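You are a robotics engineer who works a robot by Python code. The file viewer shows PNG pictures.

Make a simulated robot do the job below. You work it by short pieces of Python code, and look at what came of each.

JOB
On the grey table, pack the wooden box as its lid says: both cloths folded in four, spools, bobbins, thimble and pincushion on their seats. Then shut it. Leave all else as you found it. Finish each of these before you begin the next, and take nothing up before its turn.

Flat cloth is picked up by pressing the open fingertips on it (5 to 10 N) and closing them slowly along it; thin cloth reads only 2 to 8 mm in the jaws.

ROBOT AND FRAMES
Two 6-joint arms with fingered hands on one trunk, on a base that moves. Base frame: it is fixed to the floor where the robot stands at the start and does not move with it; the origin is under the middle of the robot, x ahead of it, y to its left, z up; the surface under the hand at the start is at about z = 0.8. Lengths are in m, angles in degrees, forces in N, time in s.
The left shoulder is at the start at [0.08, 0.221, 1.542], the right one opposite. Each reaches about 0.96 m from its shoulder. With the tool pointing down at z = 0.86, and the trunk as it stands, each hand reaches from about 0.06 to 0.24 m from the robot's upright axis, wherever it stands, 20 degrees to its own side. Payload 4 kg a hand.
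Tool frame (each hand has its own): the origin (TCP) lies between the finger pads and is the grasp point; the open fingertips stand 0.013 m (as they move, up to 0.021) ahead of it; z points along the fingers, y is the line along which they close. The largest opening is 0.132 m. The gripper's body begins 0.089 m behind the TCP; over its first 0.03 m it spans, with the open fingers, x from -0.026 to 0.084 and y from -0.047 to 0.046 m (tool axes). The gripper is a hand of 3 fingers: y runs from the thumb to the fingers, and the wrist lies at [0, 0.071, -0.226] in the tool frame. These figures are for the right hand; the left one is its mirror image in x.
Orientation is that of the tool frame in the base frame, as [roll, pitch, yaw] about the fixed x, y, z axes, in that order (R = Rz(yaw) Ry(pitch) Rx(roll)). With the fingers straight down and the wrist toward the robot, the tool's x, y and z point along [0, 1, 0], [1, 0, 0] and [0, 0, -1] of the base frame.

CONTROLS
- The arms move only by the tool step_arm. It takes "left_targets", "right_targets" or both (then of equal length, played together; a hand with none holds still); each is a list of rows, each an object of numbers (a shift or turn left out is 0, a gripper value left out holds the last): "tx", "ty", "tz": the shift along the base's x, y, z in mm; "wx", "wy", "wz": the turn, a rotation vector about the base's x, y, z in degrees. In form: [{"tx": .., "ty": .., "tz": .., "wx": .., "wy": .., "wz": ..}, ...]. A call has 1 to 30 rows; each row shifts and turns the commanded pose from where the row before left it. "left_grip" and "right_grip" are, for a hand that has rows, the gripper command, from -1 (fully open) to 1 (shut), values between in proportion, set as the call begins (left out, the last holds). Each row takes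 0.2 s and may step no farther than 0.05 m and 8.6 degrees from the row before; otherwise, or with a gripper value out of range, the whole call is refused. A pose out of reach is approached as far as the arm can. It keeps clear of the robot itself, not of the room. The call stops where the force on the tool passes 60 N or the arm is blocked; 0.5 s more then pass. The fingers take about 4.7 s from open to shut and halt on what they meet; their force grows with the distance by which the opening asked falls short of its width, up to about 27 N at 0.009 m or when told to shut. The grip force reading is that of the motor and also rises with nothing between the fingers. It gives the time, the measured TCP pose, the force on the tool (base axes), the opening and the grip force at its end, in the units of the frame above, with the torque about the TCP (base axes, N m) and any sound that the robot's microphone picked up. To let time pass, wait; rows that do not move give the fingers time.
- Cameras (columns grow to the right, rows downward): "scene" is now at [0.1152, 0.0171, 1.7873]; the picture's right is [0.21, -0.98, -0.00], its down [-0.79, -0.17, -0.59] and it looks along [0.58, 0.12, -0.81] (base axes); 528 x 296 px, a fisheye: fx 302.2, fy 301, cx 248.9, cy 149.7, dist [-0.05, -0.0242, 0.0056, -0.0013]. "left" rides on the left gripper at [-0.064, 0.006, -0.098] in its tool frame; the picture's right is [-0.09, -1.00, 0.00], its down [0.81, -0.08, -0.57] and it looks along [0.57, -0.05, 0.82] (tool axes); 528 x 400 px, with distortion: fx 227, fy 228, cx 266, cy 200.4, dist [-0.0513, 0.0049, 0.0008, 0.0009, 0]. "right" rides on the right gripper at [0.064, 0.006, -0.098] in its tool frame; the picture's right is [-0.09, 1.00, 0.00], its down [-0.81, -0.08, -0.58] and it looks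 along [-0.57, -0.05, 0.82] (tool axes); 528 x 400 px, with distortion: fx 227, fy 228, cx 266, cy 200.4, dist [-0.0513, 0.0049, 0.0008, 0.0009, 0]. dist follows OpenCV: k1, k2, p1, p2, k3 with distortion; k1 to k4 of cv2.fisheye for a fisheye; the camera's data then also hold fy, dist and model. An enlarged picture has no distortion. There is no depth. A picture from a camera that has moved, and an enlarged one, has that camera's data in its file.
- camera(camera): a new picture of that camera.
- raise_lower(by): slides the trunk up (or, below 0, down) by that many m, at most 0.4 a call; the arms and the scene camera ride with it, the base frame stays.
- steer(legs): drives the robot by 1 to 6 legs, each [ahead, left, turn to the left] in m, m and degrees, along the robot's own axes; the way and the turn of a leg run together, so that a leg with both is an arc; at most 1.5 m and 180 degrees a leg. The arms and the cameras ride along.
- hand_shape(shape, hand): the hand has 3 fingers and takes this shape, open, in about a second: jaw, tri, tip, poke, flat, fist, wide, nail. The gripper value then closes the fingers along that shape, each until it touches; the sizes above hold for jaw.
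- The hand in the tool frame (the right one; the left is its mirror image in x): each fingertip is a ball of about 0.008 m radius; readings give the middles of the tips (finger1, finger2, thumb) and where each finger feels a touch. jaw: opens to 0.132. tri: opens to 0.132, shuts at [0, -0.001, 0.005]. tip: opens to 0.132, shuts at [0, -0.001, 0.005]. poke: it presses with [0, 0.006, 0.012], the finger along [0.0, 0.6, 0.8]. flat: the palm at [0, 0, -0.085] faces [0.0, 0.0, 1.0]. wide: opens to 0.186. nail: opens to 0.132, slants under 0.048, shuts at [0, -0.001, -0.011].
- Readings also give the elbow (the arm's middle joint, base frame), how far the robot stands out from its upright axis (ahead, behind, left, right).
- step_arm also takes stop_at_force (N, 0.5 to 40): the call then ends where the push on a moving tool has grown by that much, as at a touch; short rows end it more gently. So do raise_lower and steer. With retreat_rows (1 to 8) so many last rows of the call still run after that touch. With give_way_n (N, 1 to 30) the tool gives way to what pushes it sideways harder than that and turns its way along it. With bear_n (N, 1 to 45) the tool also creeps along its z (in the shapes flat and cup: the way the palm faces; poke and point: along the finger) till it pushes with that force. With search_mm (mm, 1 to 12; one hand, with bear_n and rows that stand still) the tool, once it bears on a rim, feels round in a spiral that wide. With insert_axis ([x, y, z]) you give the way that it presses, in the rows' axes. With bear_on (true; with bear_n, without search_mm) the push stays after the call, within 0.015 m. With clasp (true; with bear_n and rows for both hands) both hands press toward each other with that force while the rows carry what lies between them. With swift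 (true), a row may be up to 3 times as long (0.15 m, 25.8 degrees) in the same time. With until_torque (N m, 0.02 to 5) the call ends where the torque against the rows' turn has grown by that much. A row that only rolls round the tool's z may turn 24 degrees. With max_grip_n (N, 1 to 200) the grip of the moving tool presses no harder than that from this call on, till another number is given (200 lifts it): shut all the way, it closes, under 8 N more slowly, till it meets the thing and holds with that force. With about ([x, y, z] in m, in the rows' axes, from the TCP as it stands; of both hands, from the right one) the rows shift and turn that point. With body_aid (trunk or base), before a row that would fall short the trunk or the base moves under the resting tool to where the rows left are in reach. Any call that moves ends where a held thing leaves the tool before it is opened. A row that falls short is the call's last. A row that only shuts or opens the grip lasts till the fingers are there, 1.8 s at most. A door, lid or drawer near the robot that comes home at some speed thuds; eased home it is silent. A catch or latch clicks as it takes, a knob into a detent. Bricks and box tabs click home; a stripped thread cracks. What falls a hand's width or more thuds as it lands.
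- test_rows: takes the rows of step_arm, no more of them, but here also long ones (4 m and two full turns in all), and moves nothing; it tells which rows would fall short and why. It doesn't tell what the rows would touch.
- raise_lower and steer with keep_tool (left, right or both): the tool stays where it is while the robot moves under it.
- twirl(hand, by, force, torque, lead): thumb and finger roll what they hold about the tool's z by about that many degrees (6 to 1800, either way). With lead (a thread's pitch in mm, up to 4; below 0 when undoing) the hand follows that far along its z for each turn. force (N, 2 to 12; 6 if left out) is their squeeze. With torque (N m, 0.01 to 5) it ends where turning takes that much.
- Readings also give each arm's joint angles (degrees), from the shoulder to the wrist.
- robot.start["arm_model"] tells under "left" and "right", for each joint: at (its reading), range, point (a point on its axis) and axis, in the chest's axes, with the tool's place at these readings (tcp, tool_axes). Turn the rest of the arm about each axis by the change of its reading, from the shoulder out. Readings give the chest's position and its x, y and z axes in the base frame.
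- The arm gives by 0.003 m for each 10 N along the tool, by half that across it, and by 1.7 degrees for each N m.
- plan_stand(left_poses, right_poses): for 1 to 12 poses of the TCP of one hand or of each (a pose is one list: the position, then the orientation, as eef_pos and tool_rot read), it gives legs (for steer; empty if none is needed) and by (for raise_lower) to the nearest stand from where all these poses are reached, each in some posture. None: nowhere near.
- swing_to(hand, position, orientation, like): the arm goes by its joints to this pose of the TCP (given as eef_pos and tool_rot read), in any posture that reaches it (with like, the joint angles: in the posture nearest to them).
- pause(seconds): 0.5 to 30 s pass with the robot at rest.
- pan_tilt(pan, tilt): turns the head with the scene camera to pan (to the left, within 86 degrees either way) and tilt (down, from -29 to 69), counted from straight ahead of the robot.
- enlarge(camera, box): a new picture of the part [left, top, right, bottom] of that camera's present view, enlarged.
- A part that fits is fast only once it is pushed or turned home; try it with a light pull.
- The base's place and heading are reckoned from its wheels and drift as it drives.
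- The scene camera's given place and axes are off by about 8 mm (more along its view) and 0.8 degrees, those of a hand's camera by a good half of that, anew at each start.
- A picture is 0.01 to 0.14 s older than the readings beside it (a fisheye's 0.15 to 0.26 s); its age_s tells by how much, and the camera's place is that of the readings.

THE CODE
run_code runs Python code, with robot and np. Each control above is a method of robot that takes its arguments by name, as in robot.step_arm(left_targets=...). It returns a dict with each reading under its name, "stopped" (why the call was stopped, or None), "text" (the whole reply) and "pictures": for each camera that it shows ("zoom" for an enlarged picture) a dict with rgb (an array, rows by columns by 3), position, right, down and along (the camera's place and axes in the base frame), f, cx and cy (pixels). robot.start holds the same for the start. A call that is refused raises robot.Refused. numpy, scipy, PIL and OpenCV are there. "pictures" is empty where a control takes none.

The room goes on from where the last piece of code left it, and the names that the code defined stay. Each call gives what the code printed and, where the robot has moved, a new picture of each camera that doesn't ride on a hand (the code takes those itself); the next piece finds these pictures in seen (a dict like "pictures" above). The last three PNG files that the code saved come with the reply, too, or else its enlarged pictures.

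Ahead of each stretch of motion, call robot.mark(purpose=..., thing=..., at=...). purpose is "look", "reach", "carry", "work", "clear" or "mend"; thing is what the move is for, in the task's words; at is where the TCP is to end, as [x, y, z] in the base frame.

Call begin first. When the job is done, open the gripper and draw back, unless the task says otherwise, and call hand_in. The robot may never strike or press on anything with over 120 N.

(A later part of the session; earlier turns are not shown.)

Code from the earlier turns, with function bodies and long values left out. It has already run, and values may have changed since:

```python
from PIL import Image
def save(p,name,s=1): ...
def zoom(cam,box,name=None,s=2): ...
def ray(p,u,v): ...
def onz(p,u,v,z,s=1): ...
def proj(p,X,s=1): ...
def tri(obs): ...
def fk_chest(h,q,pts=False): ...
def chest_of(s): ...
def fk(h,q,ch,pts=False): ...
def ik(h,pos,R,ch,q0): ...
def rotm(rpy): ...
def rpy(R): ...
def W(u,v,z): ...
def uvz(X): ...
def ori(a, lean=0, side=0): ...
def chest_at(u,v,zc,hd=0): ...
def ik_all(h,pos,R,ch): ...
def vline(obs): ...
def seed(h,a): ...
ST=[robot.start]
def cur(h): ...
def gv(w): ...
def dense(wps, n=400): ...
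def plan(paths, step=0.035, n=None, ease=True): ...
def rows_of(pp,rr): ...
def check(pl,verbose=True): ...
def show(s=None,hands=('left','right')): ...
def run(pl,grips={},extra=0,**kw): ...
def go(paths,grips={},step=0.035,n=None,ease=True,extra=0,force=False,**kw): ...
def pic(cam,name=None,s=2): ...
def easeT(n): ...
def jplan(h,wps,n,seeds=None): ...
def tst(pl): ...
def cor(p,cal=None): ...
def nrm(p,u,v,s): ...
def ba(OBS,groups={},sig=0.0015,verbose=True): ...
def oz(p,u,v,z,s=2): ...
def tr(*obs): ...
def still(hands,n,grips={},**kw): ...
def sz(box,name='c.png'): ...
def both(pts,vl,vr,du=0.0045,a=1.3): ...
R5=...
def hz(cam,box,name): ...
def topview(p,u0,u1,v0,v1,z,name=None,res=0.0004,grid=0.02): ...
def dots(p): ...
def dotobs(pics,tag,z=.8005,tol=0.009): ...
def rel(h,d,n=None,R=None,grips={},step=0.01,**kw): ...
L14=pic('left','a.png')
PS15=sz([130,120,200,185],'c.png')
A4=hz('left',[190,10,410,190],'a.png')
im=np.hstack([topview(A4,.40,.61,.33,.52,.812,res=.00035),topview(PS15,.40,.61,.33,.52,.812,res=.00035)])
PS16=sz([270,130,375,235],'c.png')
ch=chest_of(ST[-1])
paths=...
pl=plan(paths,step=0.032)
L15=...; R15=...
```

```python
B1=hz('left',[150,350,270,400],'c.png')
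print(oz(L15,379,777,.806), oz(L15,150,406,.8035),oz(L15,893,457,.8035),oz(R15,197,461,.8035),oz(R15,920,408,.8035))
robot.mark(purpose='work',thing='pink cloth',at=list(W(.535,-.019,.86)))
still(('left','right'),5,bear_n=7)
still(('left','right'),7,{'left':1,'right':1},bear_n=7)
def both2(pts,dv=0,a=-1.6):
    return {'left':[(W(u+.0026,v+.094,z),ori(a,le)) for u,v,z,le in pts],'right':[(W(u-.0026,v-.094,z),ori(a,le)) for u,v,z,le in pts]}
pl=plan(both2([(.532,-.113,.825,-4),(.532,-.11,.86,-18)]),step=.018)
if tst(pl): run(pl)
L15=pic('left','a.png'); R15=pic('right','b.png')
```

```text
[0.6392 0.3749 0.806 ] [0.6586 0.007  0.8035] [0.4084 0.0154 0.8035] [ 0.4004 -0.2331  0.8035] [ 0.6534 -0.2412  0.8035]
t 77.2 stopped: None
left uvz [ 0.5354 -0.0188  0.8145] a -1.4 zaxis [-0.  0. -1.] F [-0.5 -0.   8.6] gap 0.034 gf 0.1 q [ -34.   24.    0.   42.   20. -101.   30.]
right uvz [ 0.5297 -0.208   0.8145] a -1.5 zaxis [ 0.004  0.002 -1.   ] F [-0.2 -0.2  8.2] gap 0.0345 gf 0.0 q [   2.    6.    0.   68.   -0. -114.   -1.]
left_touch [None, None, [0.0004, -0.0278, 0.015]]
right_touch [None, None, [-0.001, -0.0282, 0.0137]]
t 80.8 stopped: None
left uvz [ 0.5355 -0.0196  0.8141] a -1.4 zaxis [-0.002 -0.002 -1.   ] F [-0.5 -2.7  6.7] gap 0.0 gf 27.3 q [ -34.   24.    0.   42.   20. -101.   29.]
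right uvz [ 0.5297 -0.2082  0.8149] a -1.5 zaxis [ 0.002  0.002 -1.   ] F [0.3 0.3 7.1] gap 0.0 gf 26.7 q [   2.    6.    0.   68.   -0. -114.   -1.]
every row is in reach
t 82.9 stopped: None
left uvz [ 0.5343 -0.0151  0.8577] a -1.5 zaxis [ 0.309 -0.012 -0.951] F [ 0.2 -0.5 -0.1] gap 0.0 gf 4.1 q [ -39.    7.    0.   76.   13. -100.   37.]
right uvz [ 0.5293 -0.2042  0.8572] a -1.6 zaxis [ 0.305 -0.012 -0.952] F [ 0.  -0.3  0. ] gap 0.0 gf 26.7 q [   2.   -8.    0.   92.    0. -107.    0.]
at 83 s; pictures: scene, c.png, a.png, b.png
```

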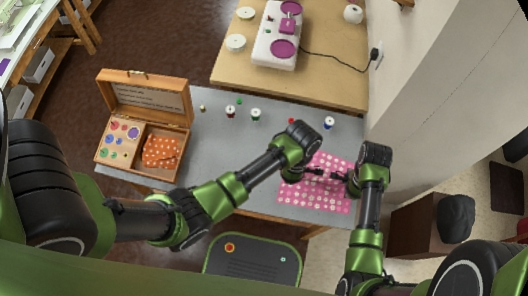

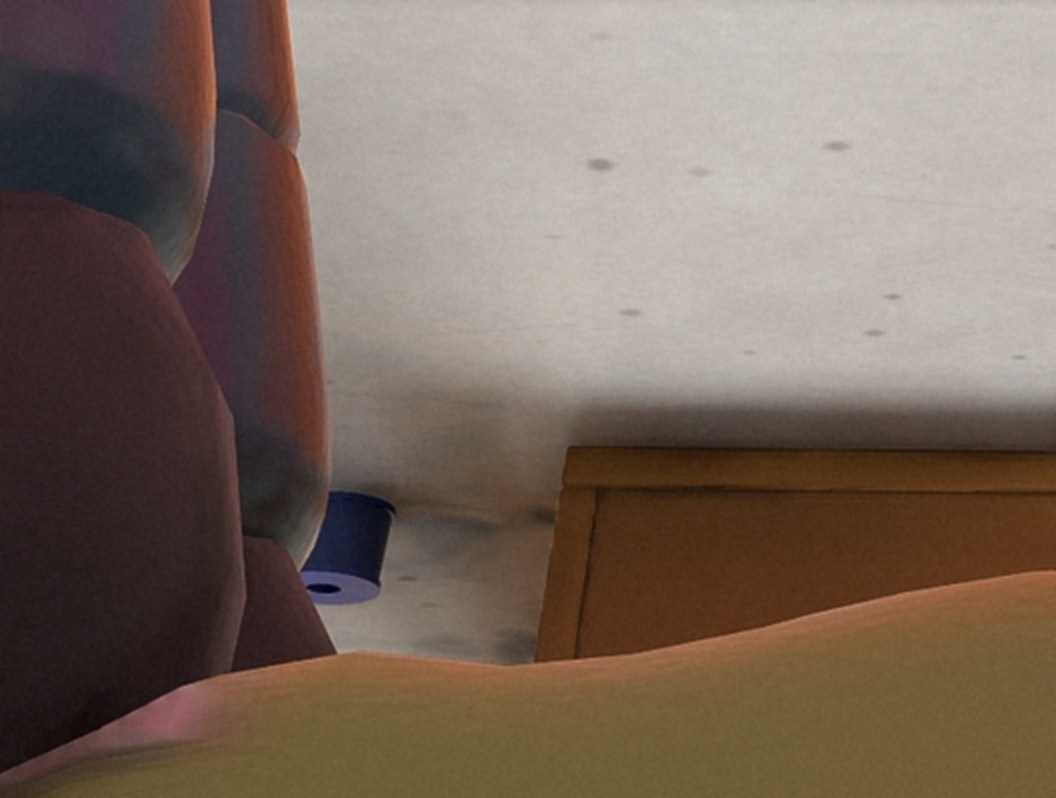

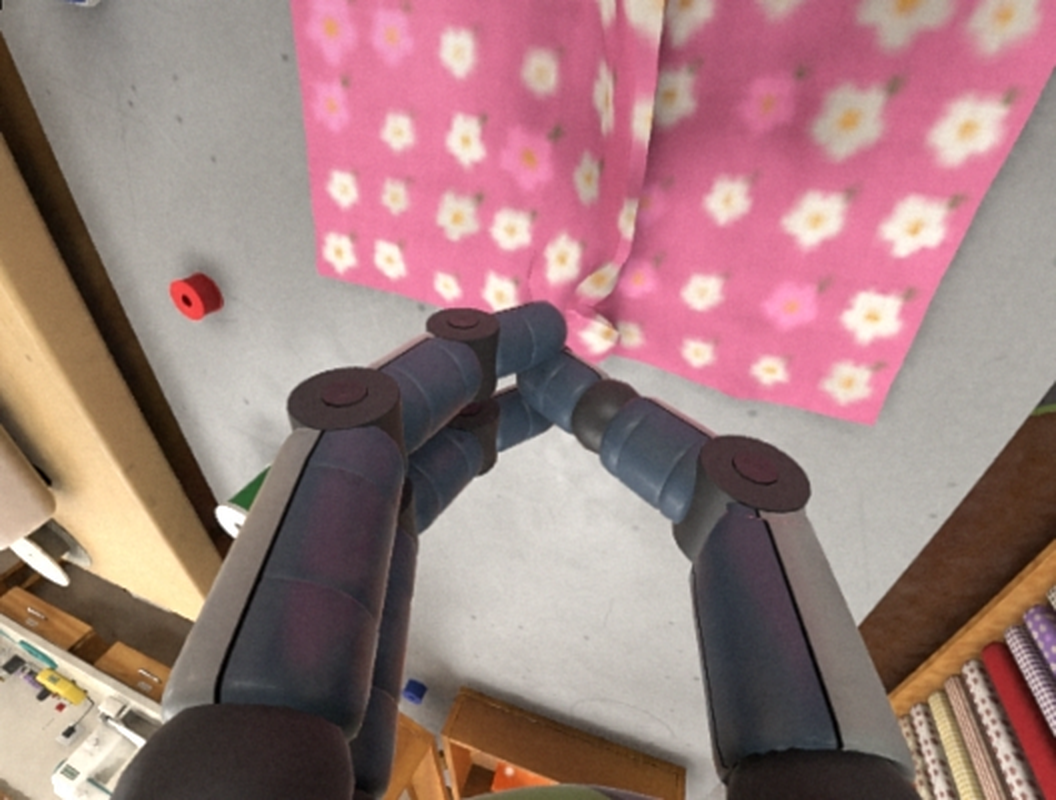

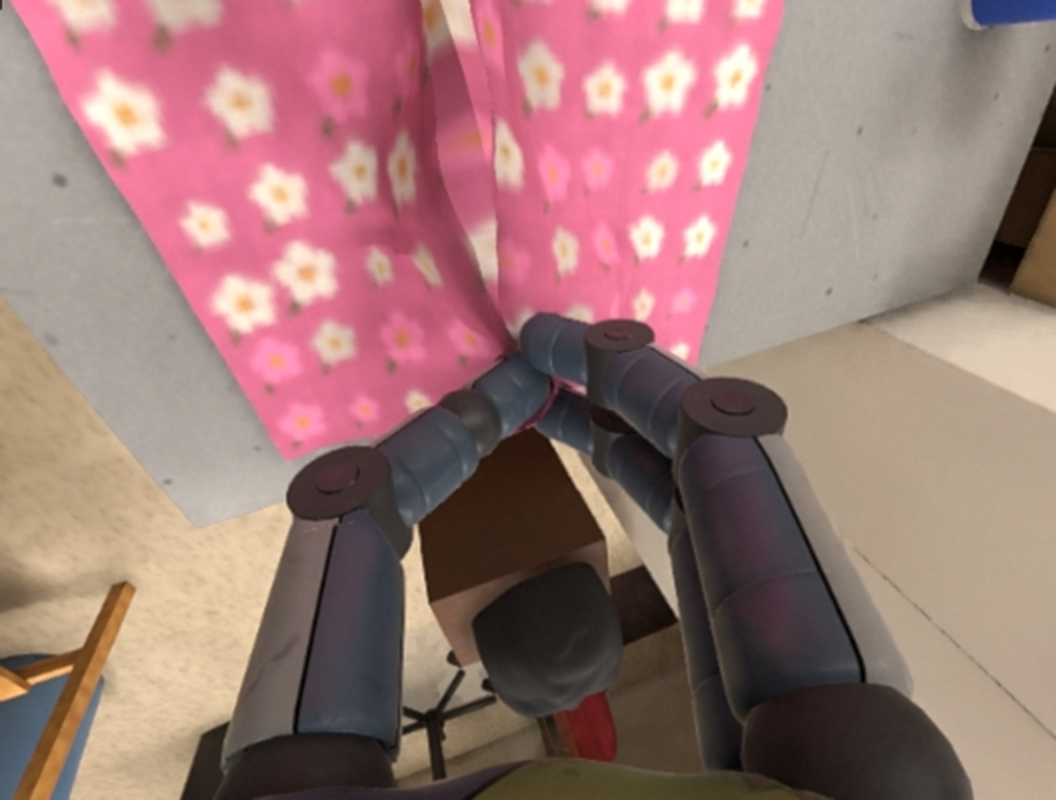

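```python
robot.mark(purpose='mend',thing='pink cloth',at=list(W(.5346,-.019,.835)))
pl=plan({'left':[(W(.5346,-.019,.838),ori(-1.6,-3))],'right':[(W(.5294,-.207,.82),ori(-1.6,-1))]},n=8)
if tst(pl): run(pl,{'left':gv(.046)},extra=2)
L16=pic('left','a.png'); PS16=sz([270,130,375,235],'c.png')
_=topview(L16,.38,.68,-.12,.05,.8035,'b.png')
```

```text
every row is in reach
t 85.4 stopped: None
left uvz [ 0.5334 -0.0192  0.8377] a -1.6 zaxis [ 0.056  0.    -0.998] F [-0.2 -0.1  1. ] gap 0.046 gf 0.1 q [ -35.   18.    0.   56.   20. -106.   33.]
right uvz [ 0.5293 -0.2065  0.8205] a -1.6 zaxis [ 0.021 -0.001 -1.   ] F [-0.4  0.1  0.6] gap 0.0 gf 26.9 q [   2.    5.    0.   71.   -0. -114.   -0.]
at 85 s; pictures: scene, a.png, c.png, b.png
```

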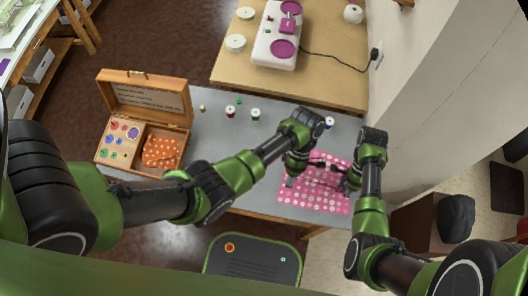

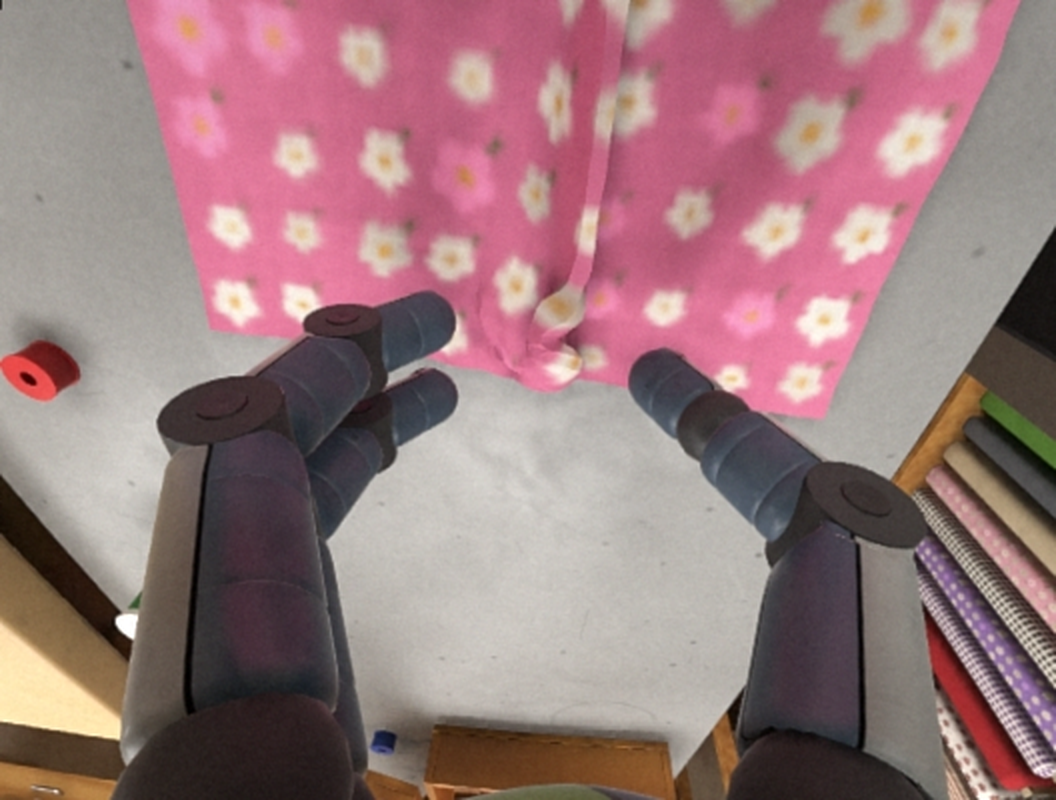

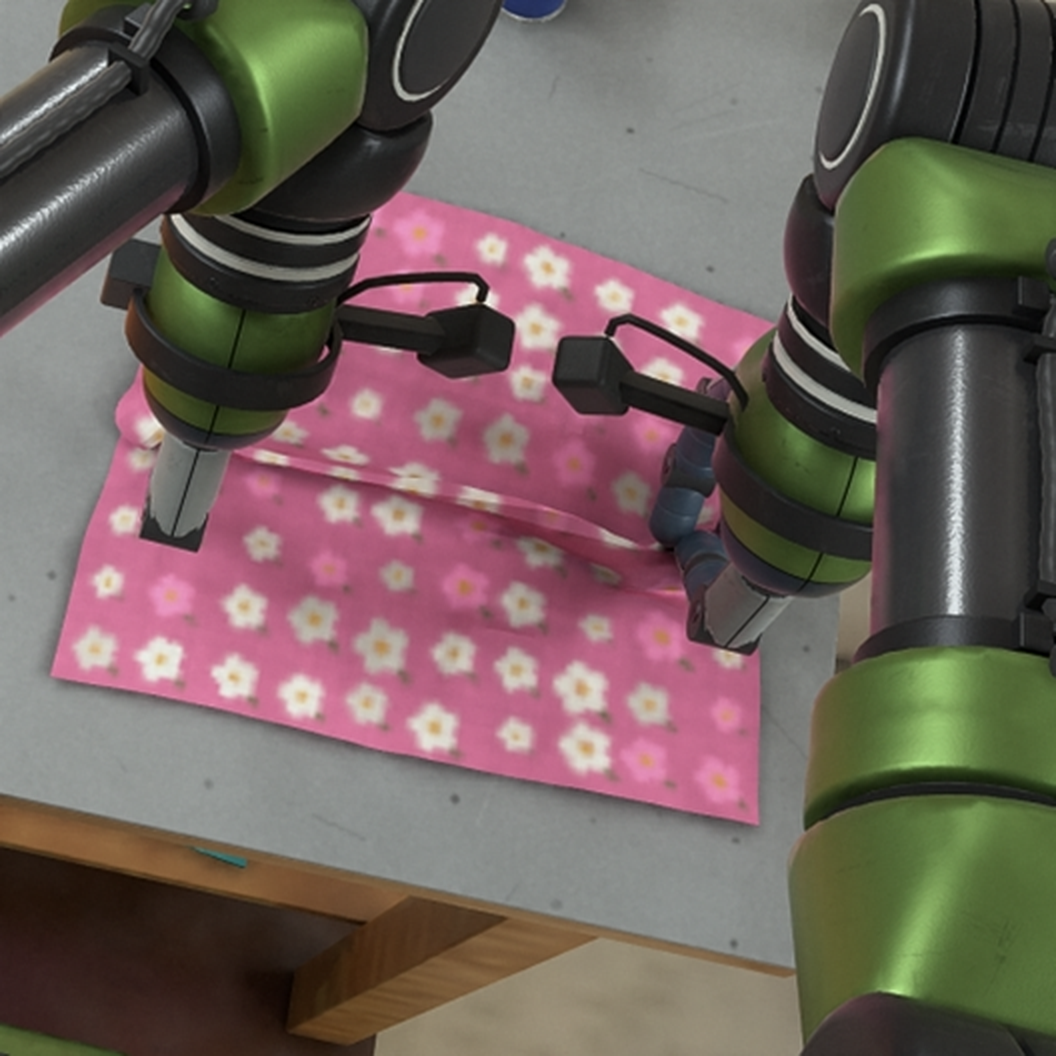

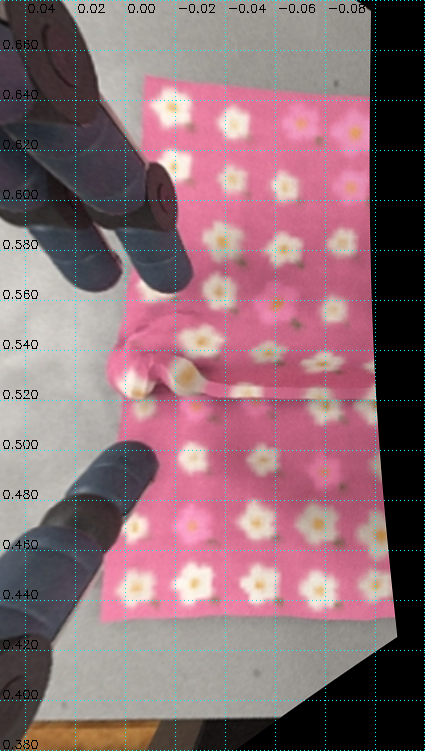

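```python
pl=plan({'left':[(W(.540,-.022,.8205),ori(-2,0))]},n=4); run(pl)
still(('left',),4,{'left':gv(.02)})
still(('left',),5,bear_n=7)
still(('left',),5,{'left':1},bear_n=7)
L17=pic('left','c.png')
pL,_=cur('left'); pR,_=cur('right'); dL=uvz(pL); dR=uvz(pR)
pl=plan({'left':[(W(dL[0],dL[1],.826),ori(-1.6,-4)),(W(dL[0]-.003,dL[1]+.004,.86),ori(-1.6,-18))],'right':[(W(dR[0],dR[1],.828),ori(-1.6,-5)),(W(dR[0],dR[1]+.005,.86),ori(-1.6,-18))]},step=.016)
if tst(pl): run(pl)
L15=pic('left','a.png'); R15=pic('right','b.png')
```

```text
t 86.8 stopped: None
left uvz [ 0.5408 -0.0221  0.8208] a -2.1 zaxis [-0.002  0.002 -1.   ] F [-0.9 -0.8  0.1] gap 0.046 gf 0.1 q [ -34.   24.    0.   43.   20. -102.   29.]
t 88.4 stopped: None
left uvz [ 0.5408 -0.0222  0.8209] a -2.2 zaxis [-0.002  0.002 -1.   ] F [-0.7 -0.7  0.2] gap 0.0198 gf 0.0 q [ -34.   24.    0.   43.   20. -102.   29.]
t 89.9 stopped: None
left uvz [ 0.5411 -0.0225  0.8145] a -2.2 zaxis [-0.003  0.    -1.   ] F [-1.3  1.   9.6] gap 0.0213 gf 0.0 q [ -34.   26.    0.   39.   20. -100.   28.]
t 93.1 stopped: None
left uvz [ 0.5415 -0.023   0.8145] a -2.1 zaxis [-0.    -0.002 -1.   ] F [ 0.4 -0.6  7.7] gap 0.0 gf 27.2 q [ -34.   26.    0.   39.   20. -100.   28.]
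every row is in reach
t 95.1 stopped: None
left uvz [ 0.5373 -0.0176  0.8577] a -1.7 zaxis [ 0.306 -0.002 -0.952] F [ 0.2 -0.5 -0.2] gap 0.0 gf 27.2 q [ -39.    8.    0.   75.   13. -101.   37.]
right uvz [ 0.5293 -0.2019  0.86  ] a -1.7 zaxis [ 0.307 -0.005 -0.952] F [ 1.  -0.3 -0.3] gap 0.0 gf 27.4 q [   1.   -8.    0.   93.    0. -107.    1.]
at 95 s; pictures: scene, c.png, a.png, b.png
```

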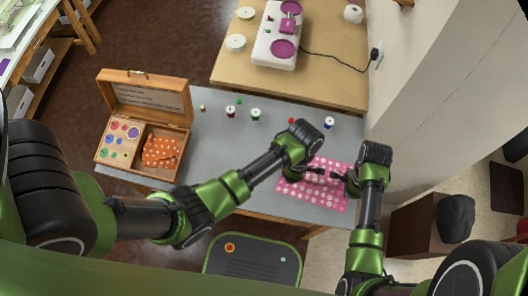

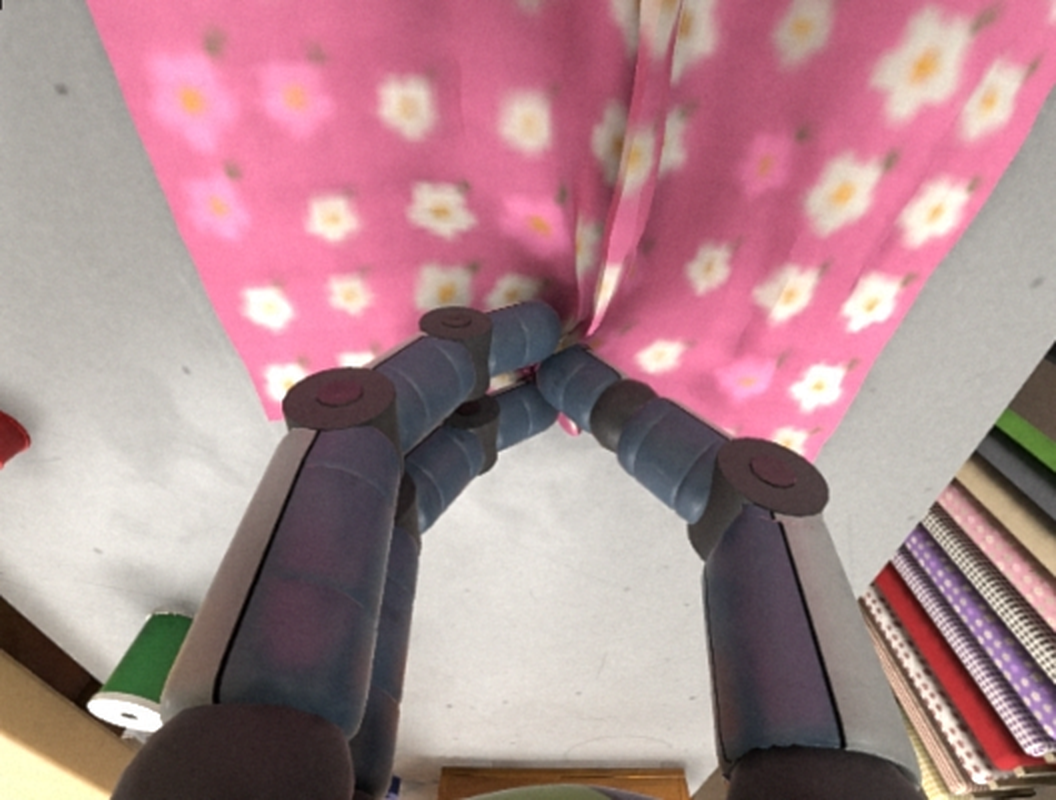

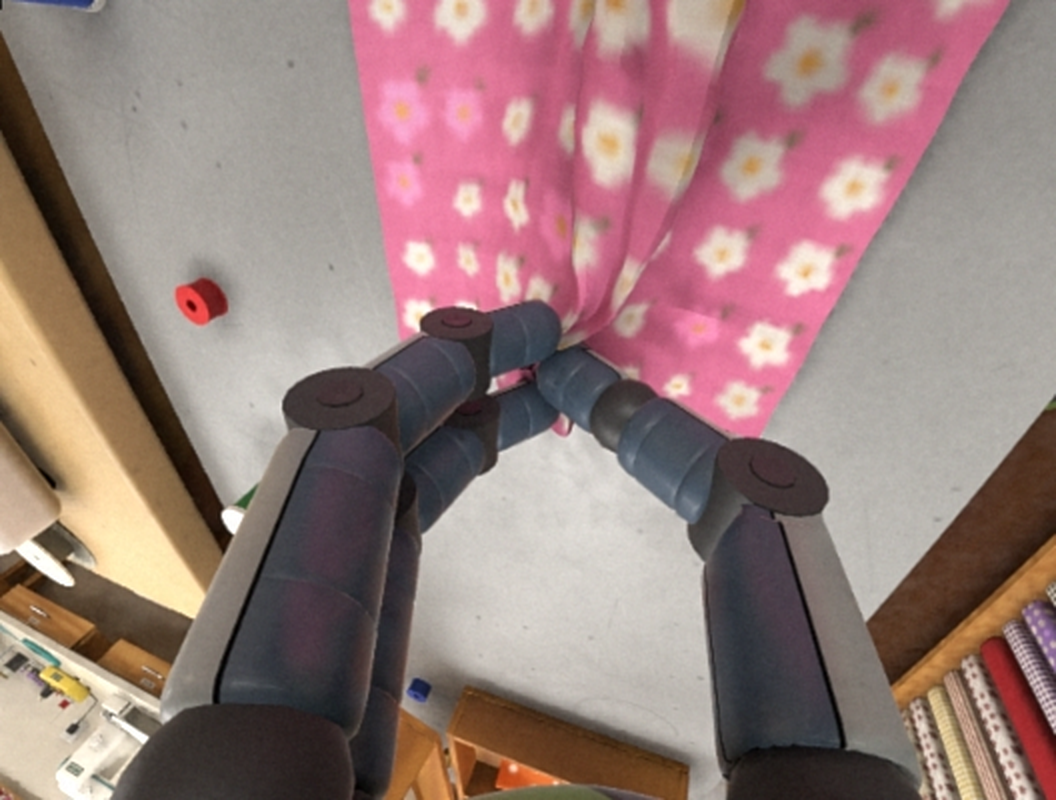

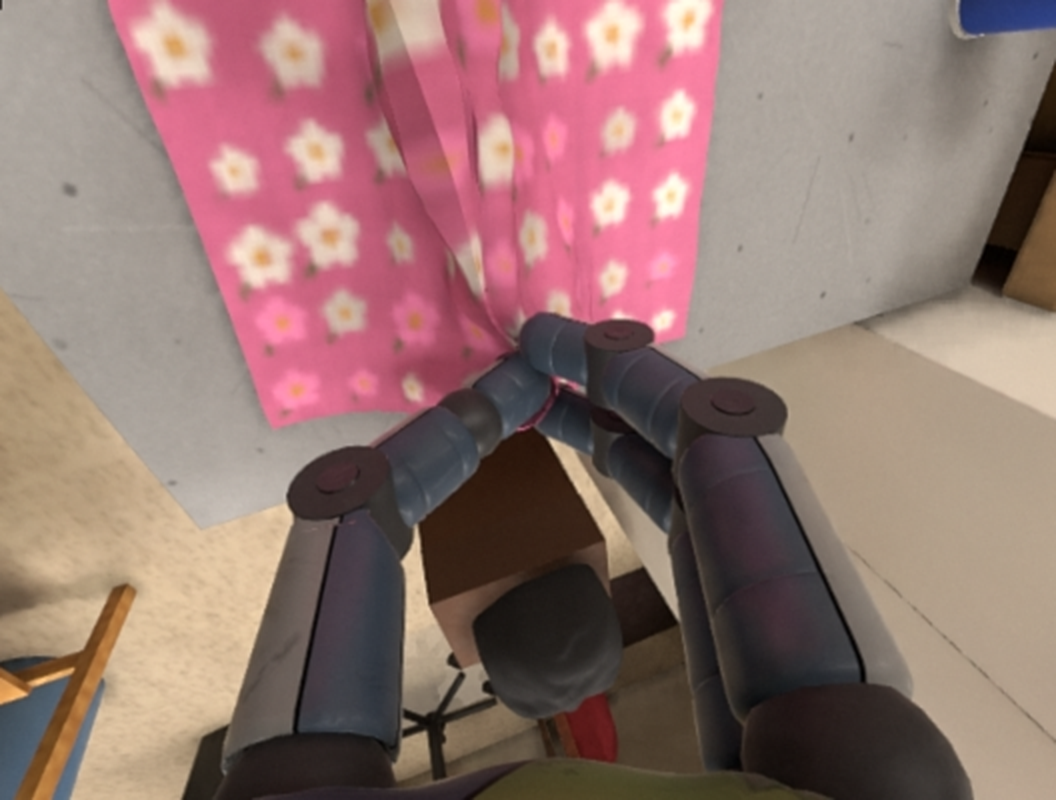

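```python
def both2(pts,a=-1.6,hw=.094):
    return {'left':[(W(u+.003,v+hw,z),ori(a,le)) for u,v,z,le in pts],'right':[(W(u-.003,v-hw,z),ori(a,le)) for u,v,z,le in pts]}
robot.mark(purpose='work',thing='pink cloth',at=list(W(.355,.12,.88)))
pl=plan(both2([(.515,-.085,.925,-35),(.44,-.02,.94,-40),(.36,.02,.925,-41),(.352,.025,.88,-36)]),step=.02); check(pl)
if tst(pl):
    run(pl)
    L15=pic('left','a.png'); R15=pic('right','b.png'); PS16=sz([210,150,350,270],'c.png')
```

```text
left n 22 max err 0.0 qmin [ -61.  -36.    0.   74.   -1. -101.   37.] qmax [-38.   9.   0. 120.  13. -81.  59.]
right n 22 max err 0.0 qmin [ -63.  -37.    0.   92.   -1. -107.    1.] qmax [  1.  -7.   0. 122.   4. -80.  65.]
every row is in reach
t 100.5 stopped: None
left uvz [0.3548 0.1189 0.8804] a -1.1 zaxis [ 0.589 -0.02  -0.808] F [-0.1 -0.4  0. ] gap 0.0 gf 26.5 q [-58. -34.   0. 113.   4. -80.  56.]
right uvz [ 0.3488 -0.0681  0.8807] a -2.0 zaxis [ 0.588 -0.018 -0.809] F [0.4 0.3 0.1] gap 0.0 gf 27.1 q [-62. -34.   0. 113.   4. -80.  63.]
at 102 s; pictures: scene, a.png, b.png, c.png
```

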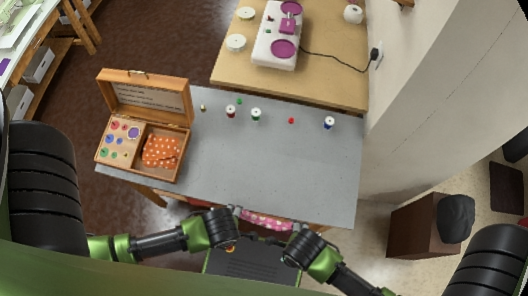

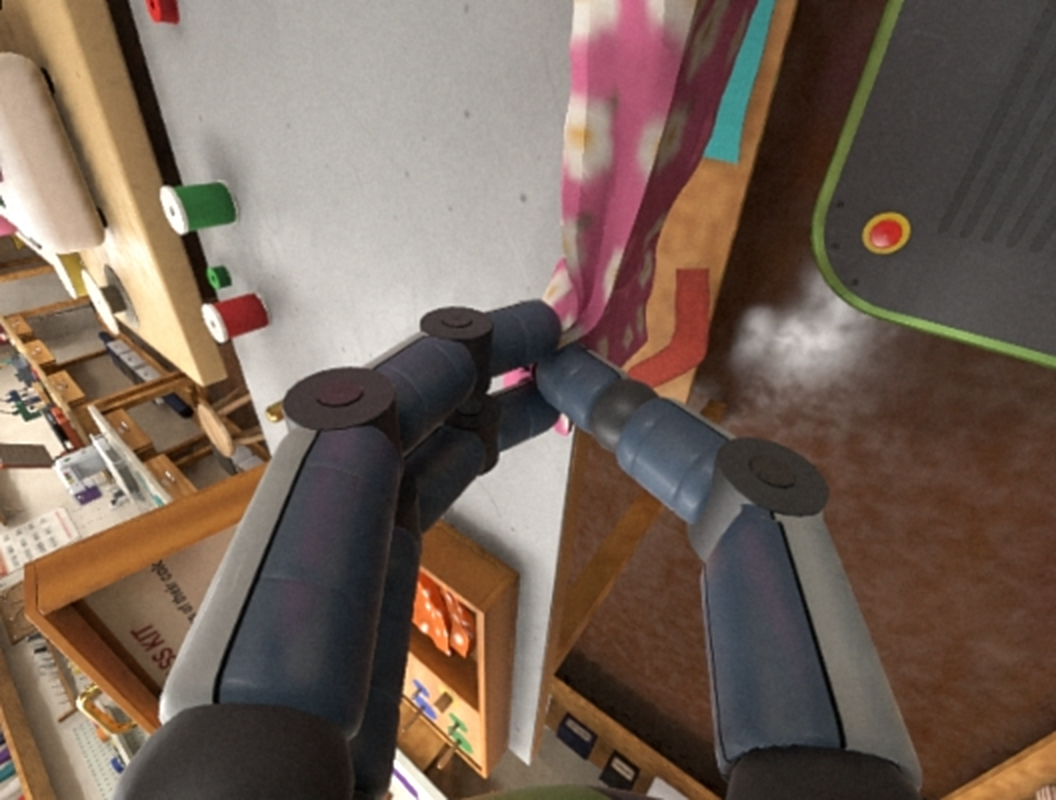

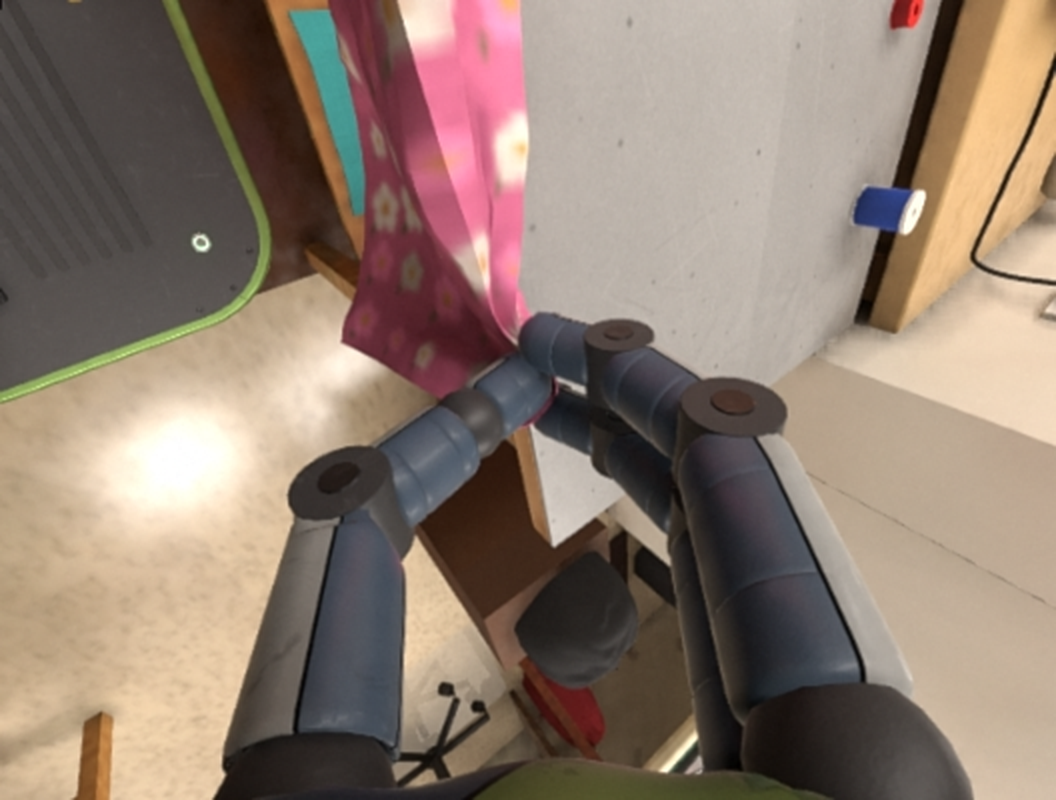

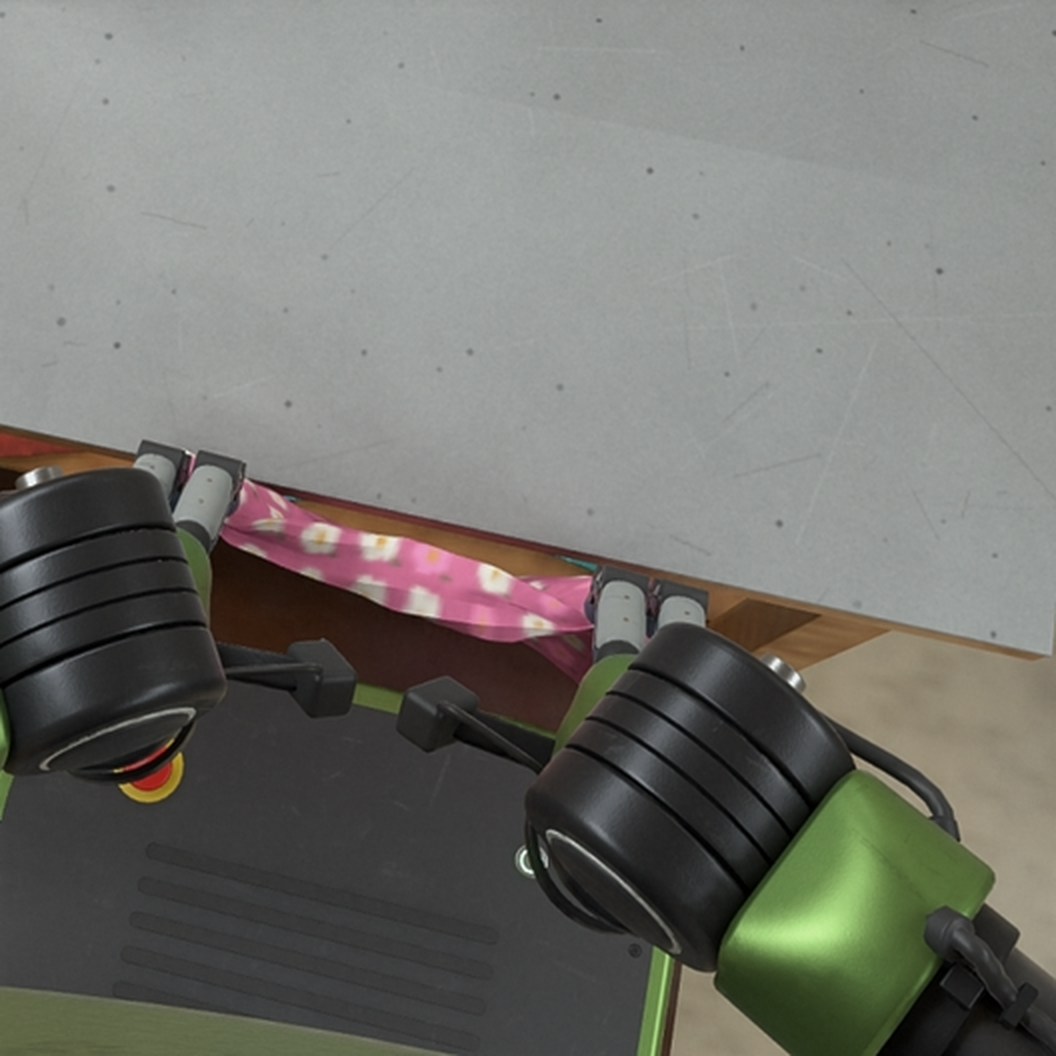

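```python
def both3(pts,hw=.094):
    return {'left':[(W(u,v+hw,z),ori(0,le)) for u,v,z,le in pts],'right':[(W(u,v-hw,z),ori(0,le)) for u,v,z,le in pts]}
robot.mark(purpose='work',thing='pink cloth',at=list(W(.565,.13,.82)))
pl=plan(both3([(.362,.027,.85,-31),(.395,.03,.836,-25),(.45,.033,.829,-14),(.53,.036,.822,-2),(.565,.036,.819,2)]),step=.016); check(pl)
if tst(pl):
    run(pl)
    L15=pic('left','a.png'); R15=pic('right','b.png'); PS16=sz([210,110,350,240],'c.png')
```

```text
left n 20 max err 0.0 qmin [ -57.  -34.    0.   50.    4. -111.   14.] qmax [-15.  19.   0. 113.  11. -80.  54.]
right n 20 max err 0.0 qmin [ -60.  -34.    0.   49.    4. -110.   17.] qmax [-17.  19.   0. 113.  13. -80.  61.]
every row is in reach
t 107.0 stopped: None
left uvz [0.5661 0.1304 0.8181] a -0.3 zaxis [-0.031  0.    -1.   ] F [-0.4 -0.8  0.7] gap 0.0 gf 27.1 q [ -15.   17.    0.   53.   10. -111.   14.]
right uvz [ 0.5652 -0.0578  0.8186] a 0.3 zaxis [-0.033  0.002 -0.999] F [-0.5  0.8  0.7] gap 0.0 gf 26.8 q [ -17.   18.    0.   52.   12. -110.   17.]
at 107 s; pictures: scene, a.png, b.png, c.png
```

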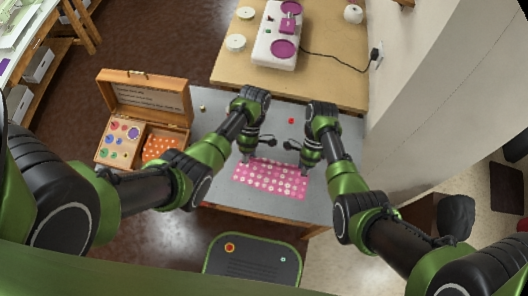

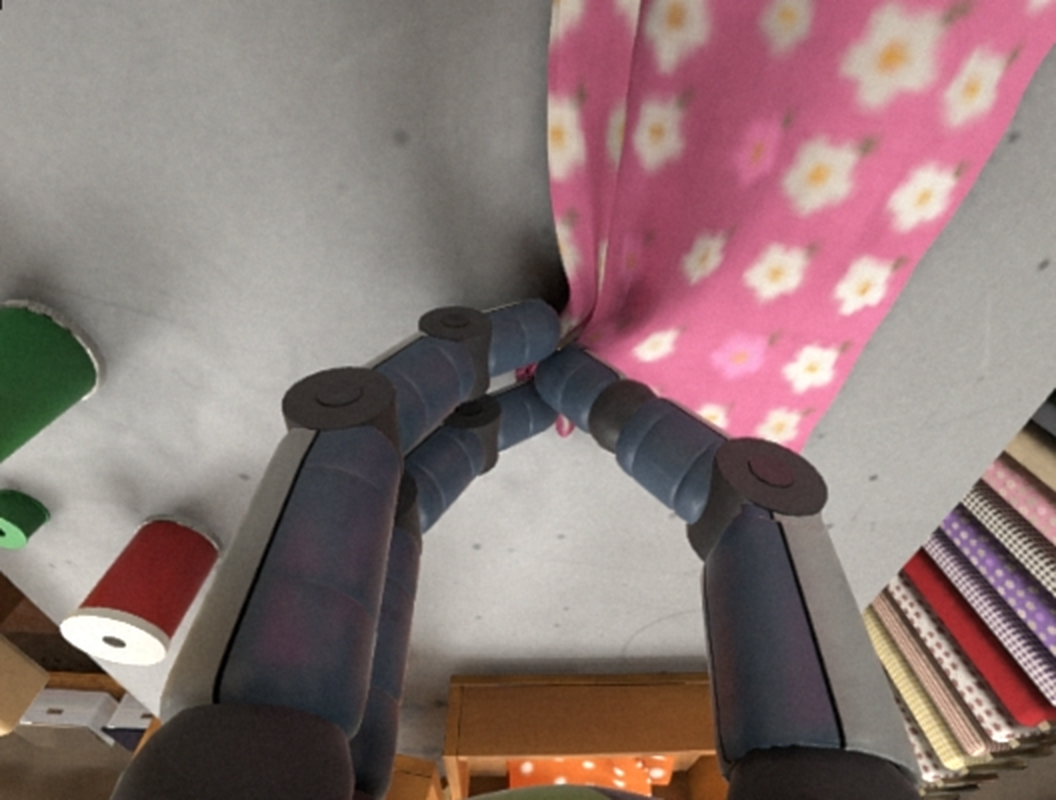

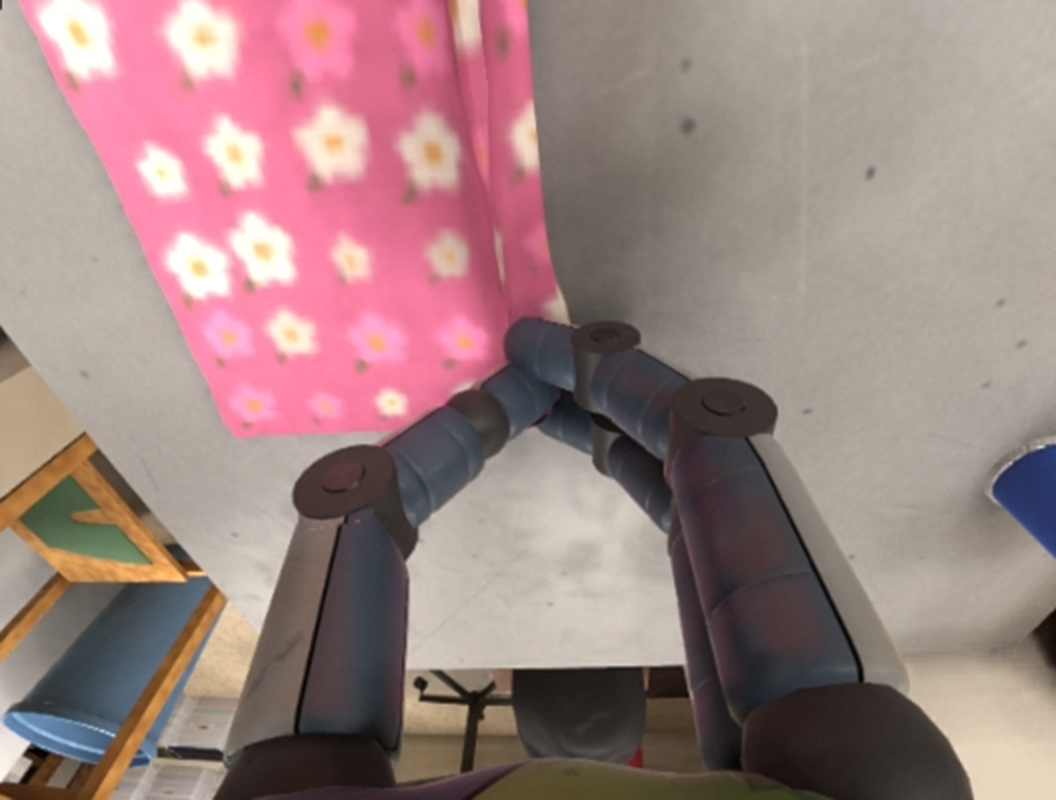

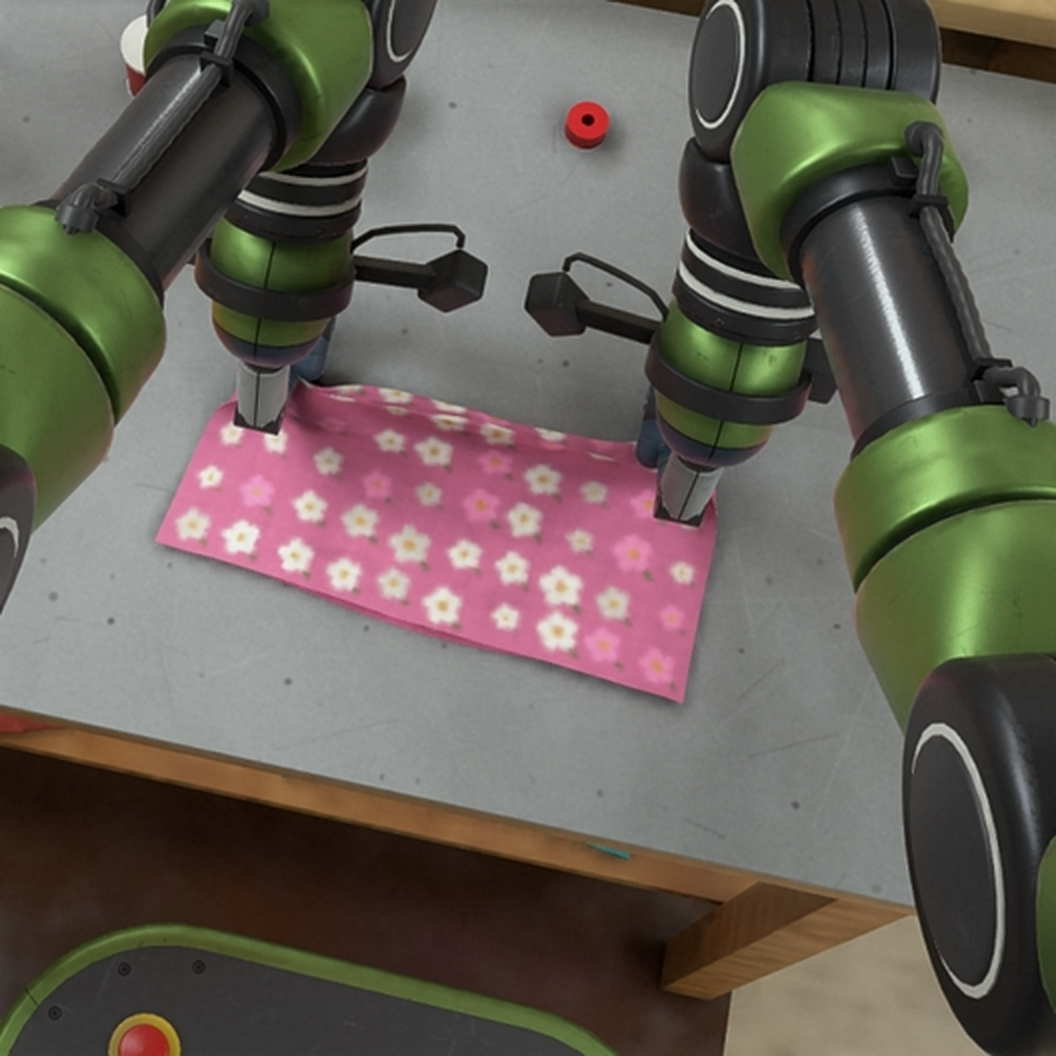

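```python
robot.mark(purpose='clear',thing='pink cloth',at=list(W(.56,.12,.88)))
still(('left','right'),3,{'left':gv(.018),'right':gv(.018)})
paths={'left':[(W(.578,.1304,.826),ori(0,1)),(W(.598,.1304,.836),ori(0,0)),(W(.595,.135,.862),ori(10,-6)),(W(.55,.13,.88),ori(55,-4))],
'right':[(W(.577,-.058,.826),ori(0,1)),(W(.597,-.058,.836),ori(0,0)),(W(.59,-.07,.865),ori(0,-10)),(W(.53,-.19,.93),ori(0,-35))]}
pl=plan(paths,step=.022); check(pl)
if tst(pl):
    run(pl,{'left':gv(.03)})
    L18=pic('left','a.png'); PS17=sz([210,110,350,240],'b.png')
    _=topview(PS17,.42,.62,-.13,.19,.804,'c.png')
```

```text
t 109.3 stopped: None
left uvz [0.5655 0.1298 0.8186] a -0.3 zaxis [-0.031  0.    -1.   ] F [-0.8 -0.7  0.2] gap 0.018 gf 0.1 q [ -15.   17.    0.   54.   10. -111.   15.]
right uvz [ 0.5652 -0.0579  0.8185] a 0.3 zaxis [-0.033  0.002 -0.999] F [-0.3  0.4  0.5] gap 0.0173 gf 0.1 q [ -17.   18.    0.   52.   12. -110.   17.]
left n 20 max err 0.0 qmin [ -15.    2.    0.   50.   10. -113.   14.] qmax [ -11.   21.    0.   85.   33. -101.   68.]
right n 20 max err 0.0 qmin [ -17.  -19.    0.   49.    0. -112.    1.] qmax [ -1.  21.   0. 112.  12. -98.  18.]
every row is in reach
t 113.9 stopped: None
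left uvz [0.55   0.1297 0.8807] a 54.9 zaxis [ 0.035  0.059 -0.998] F [-0.8 -0.9 -0.6] gap 0.0295 gf 0.1 q [ -11.    1.    0.   86.   33. -102.   68.]
right uvz [ 0.5307 -0.1899  0.9305] a 0.0 zaxis [ 0.571  0.002 -0.821] F [0.4 0.4 0.1] gap 0.0173 gf 0.1 q [ -1. -19.   0. 113.   0. -98.   1.]
at 114 s; pictures: scene, a.png, b.png, c.png
```

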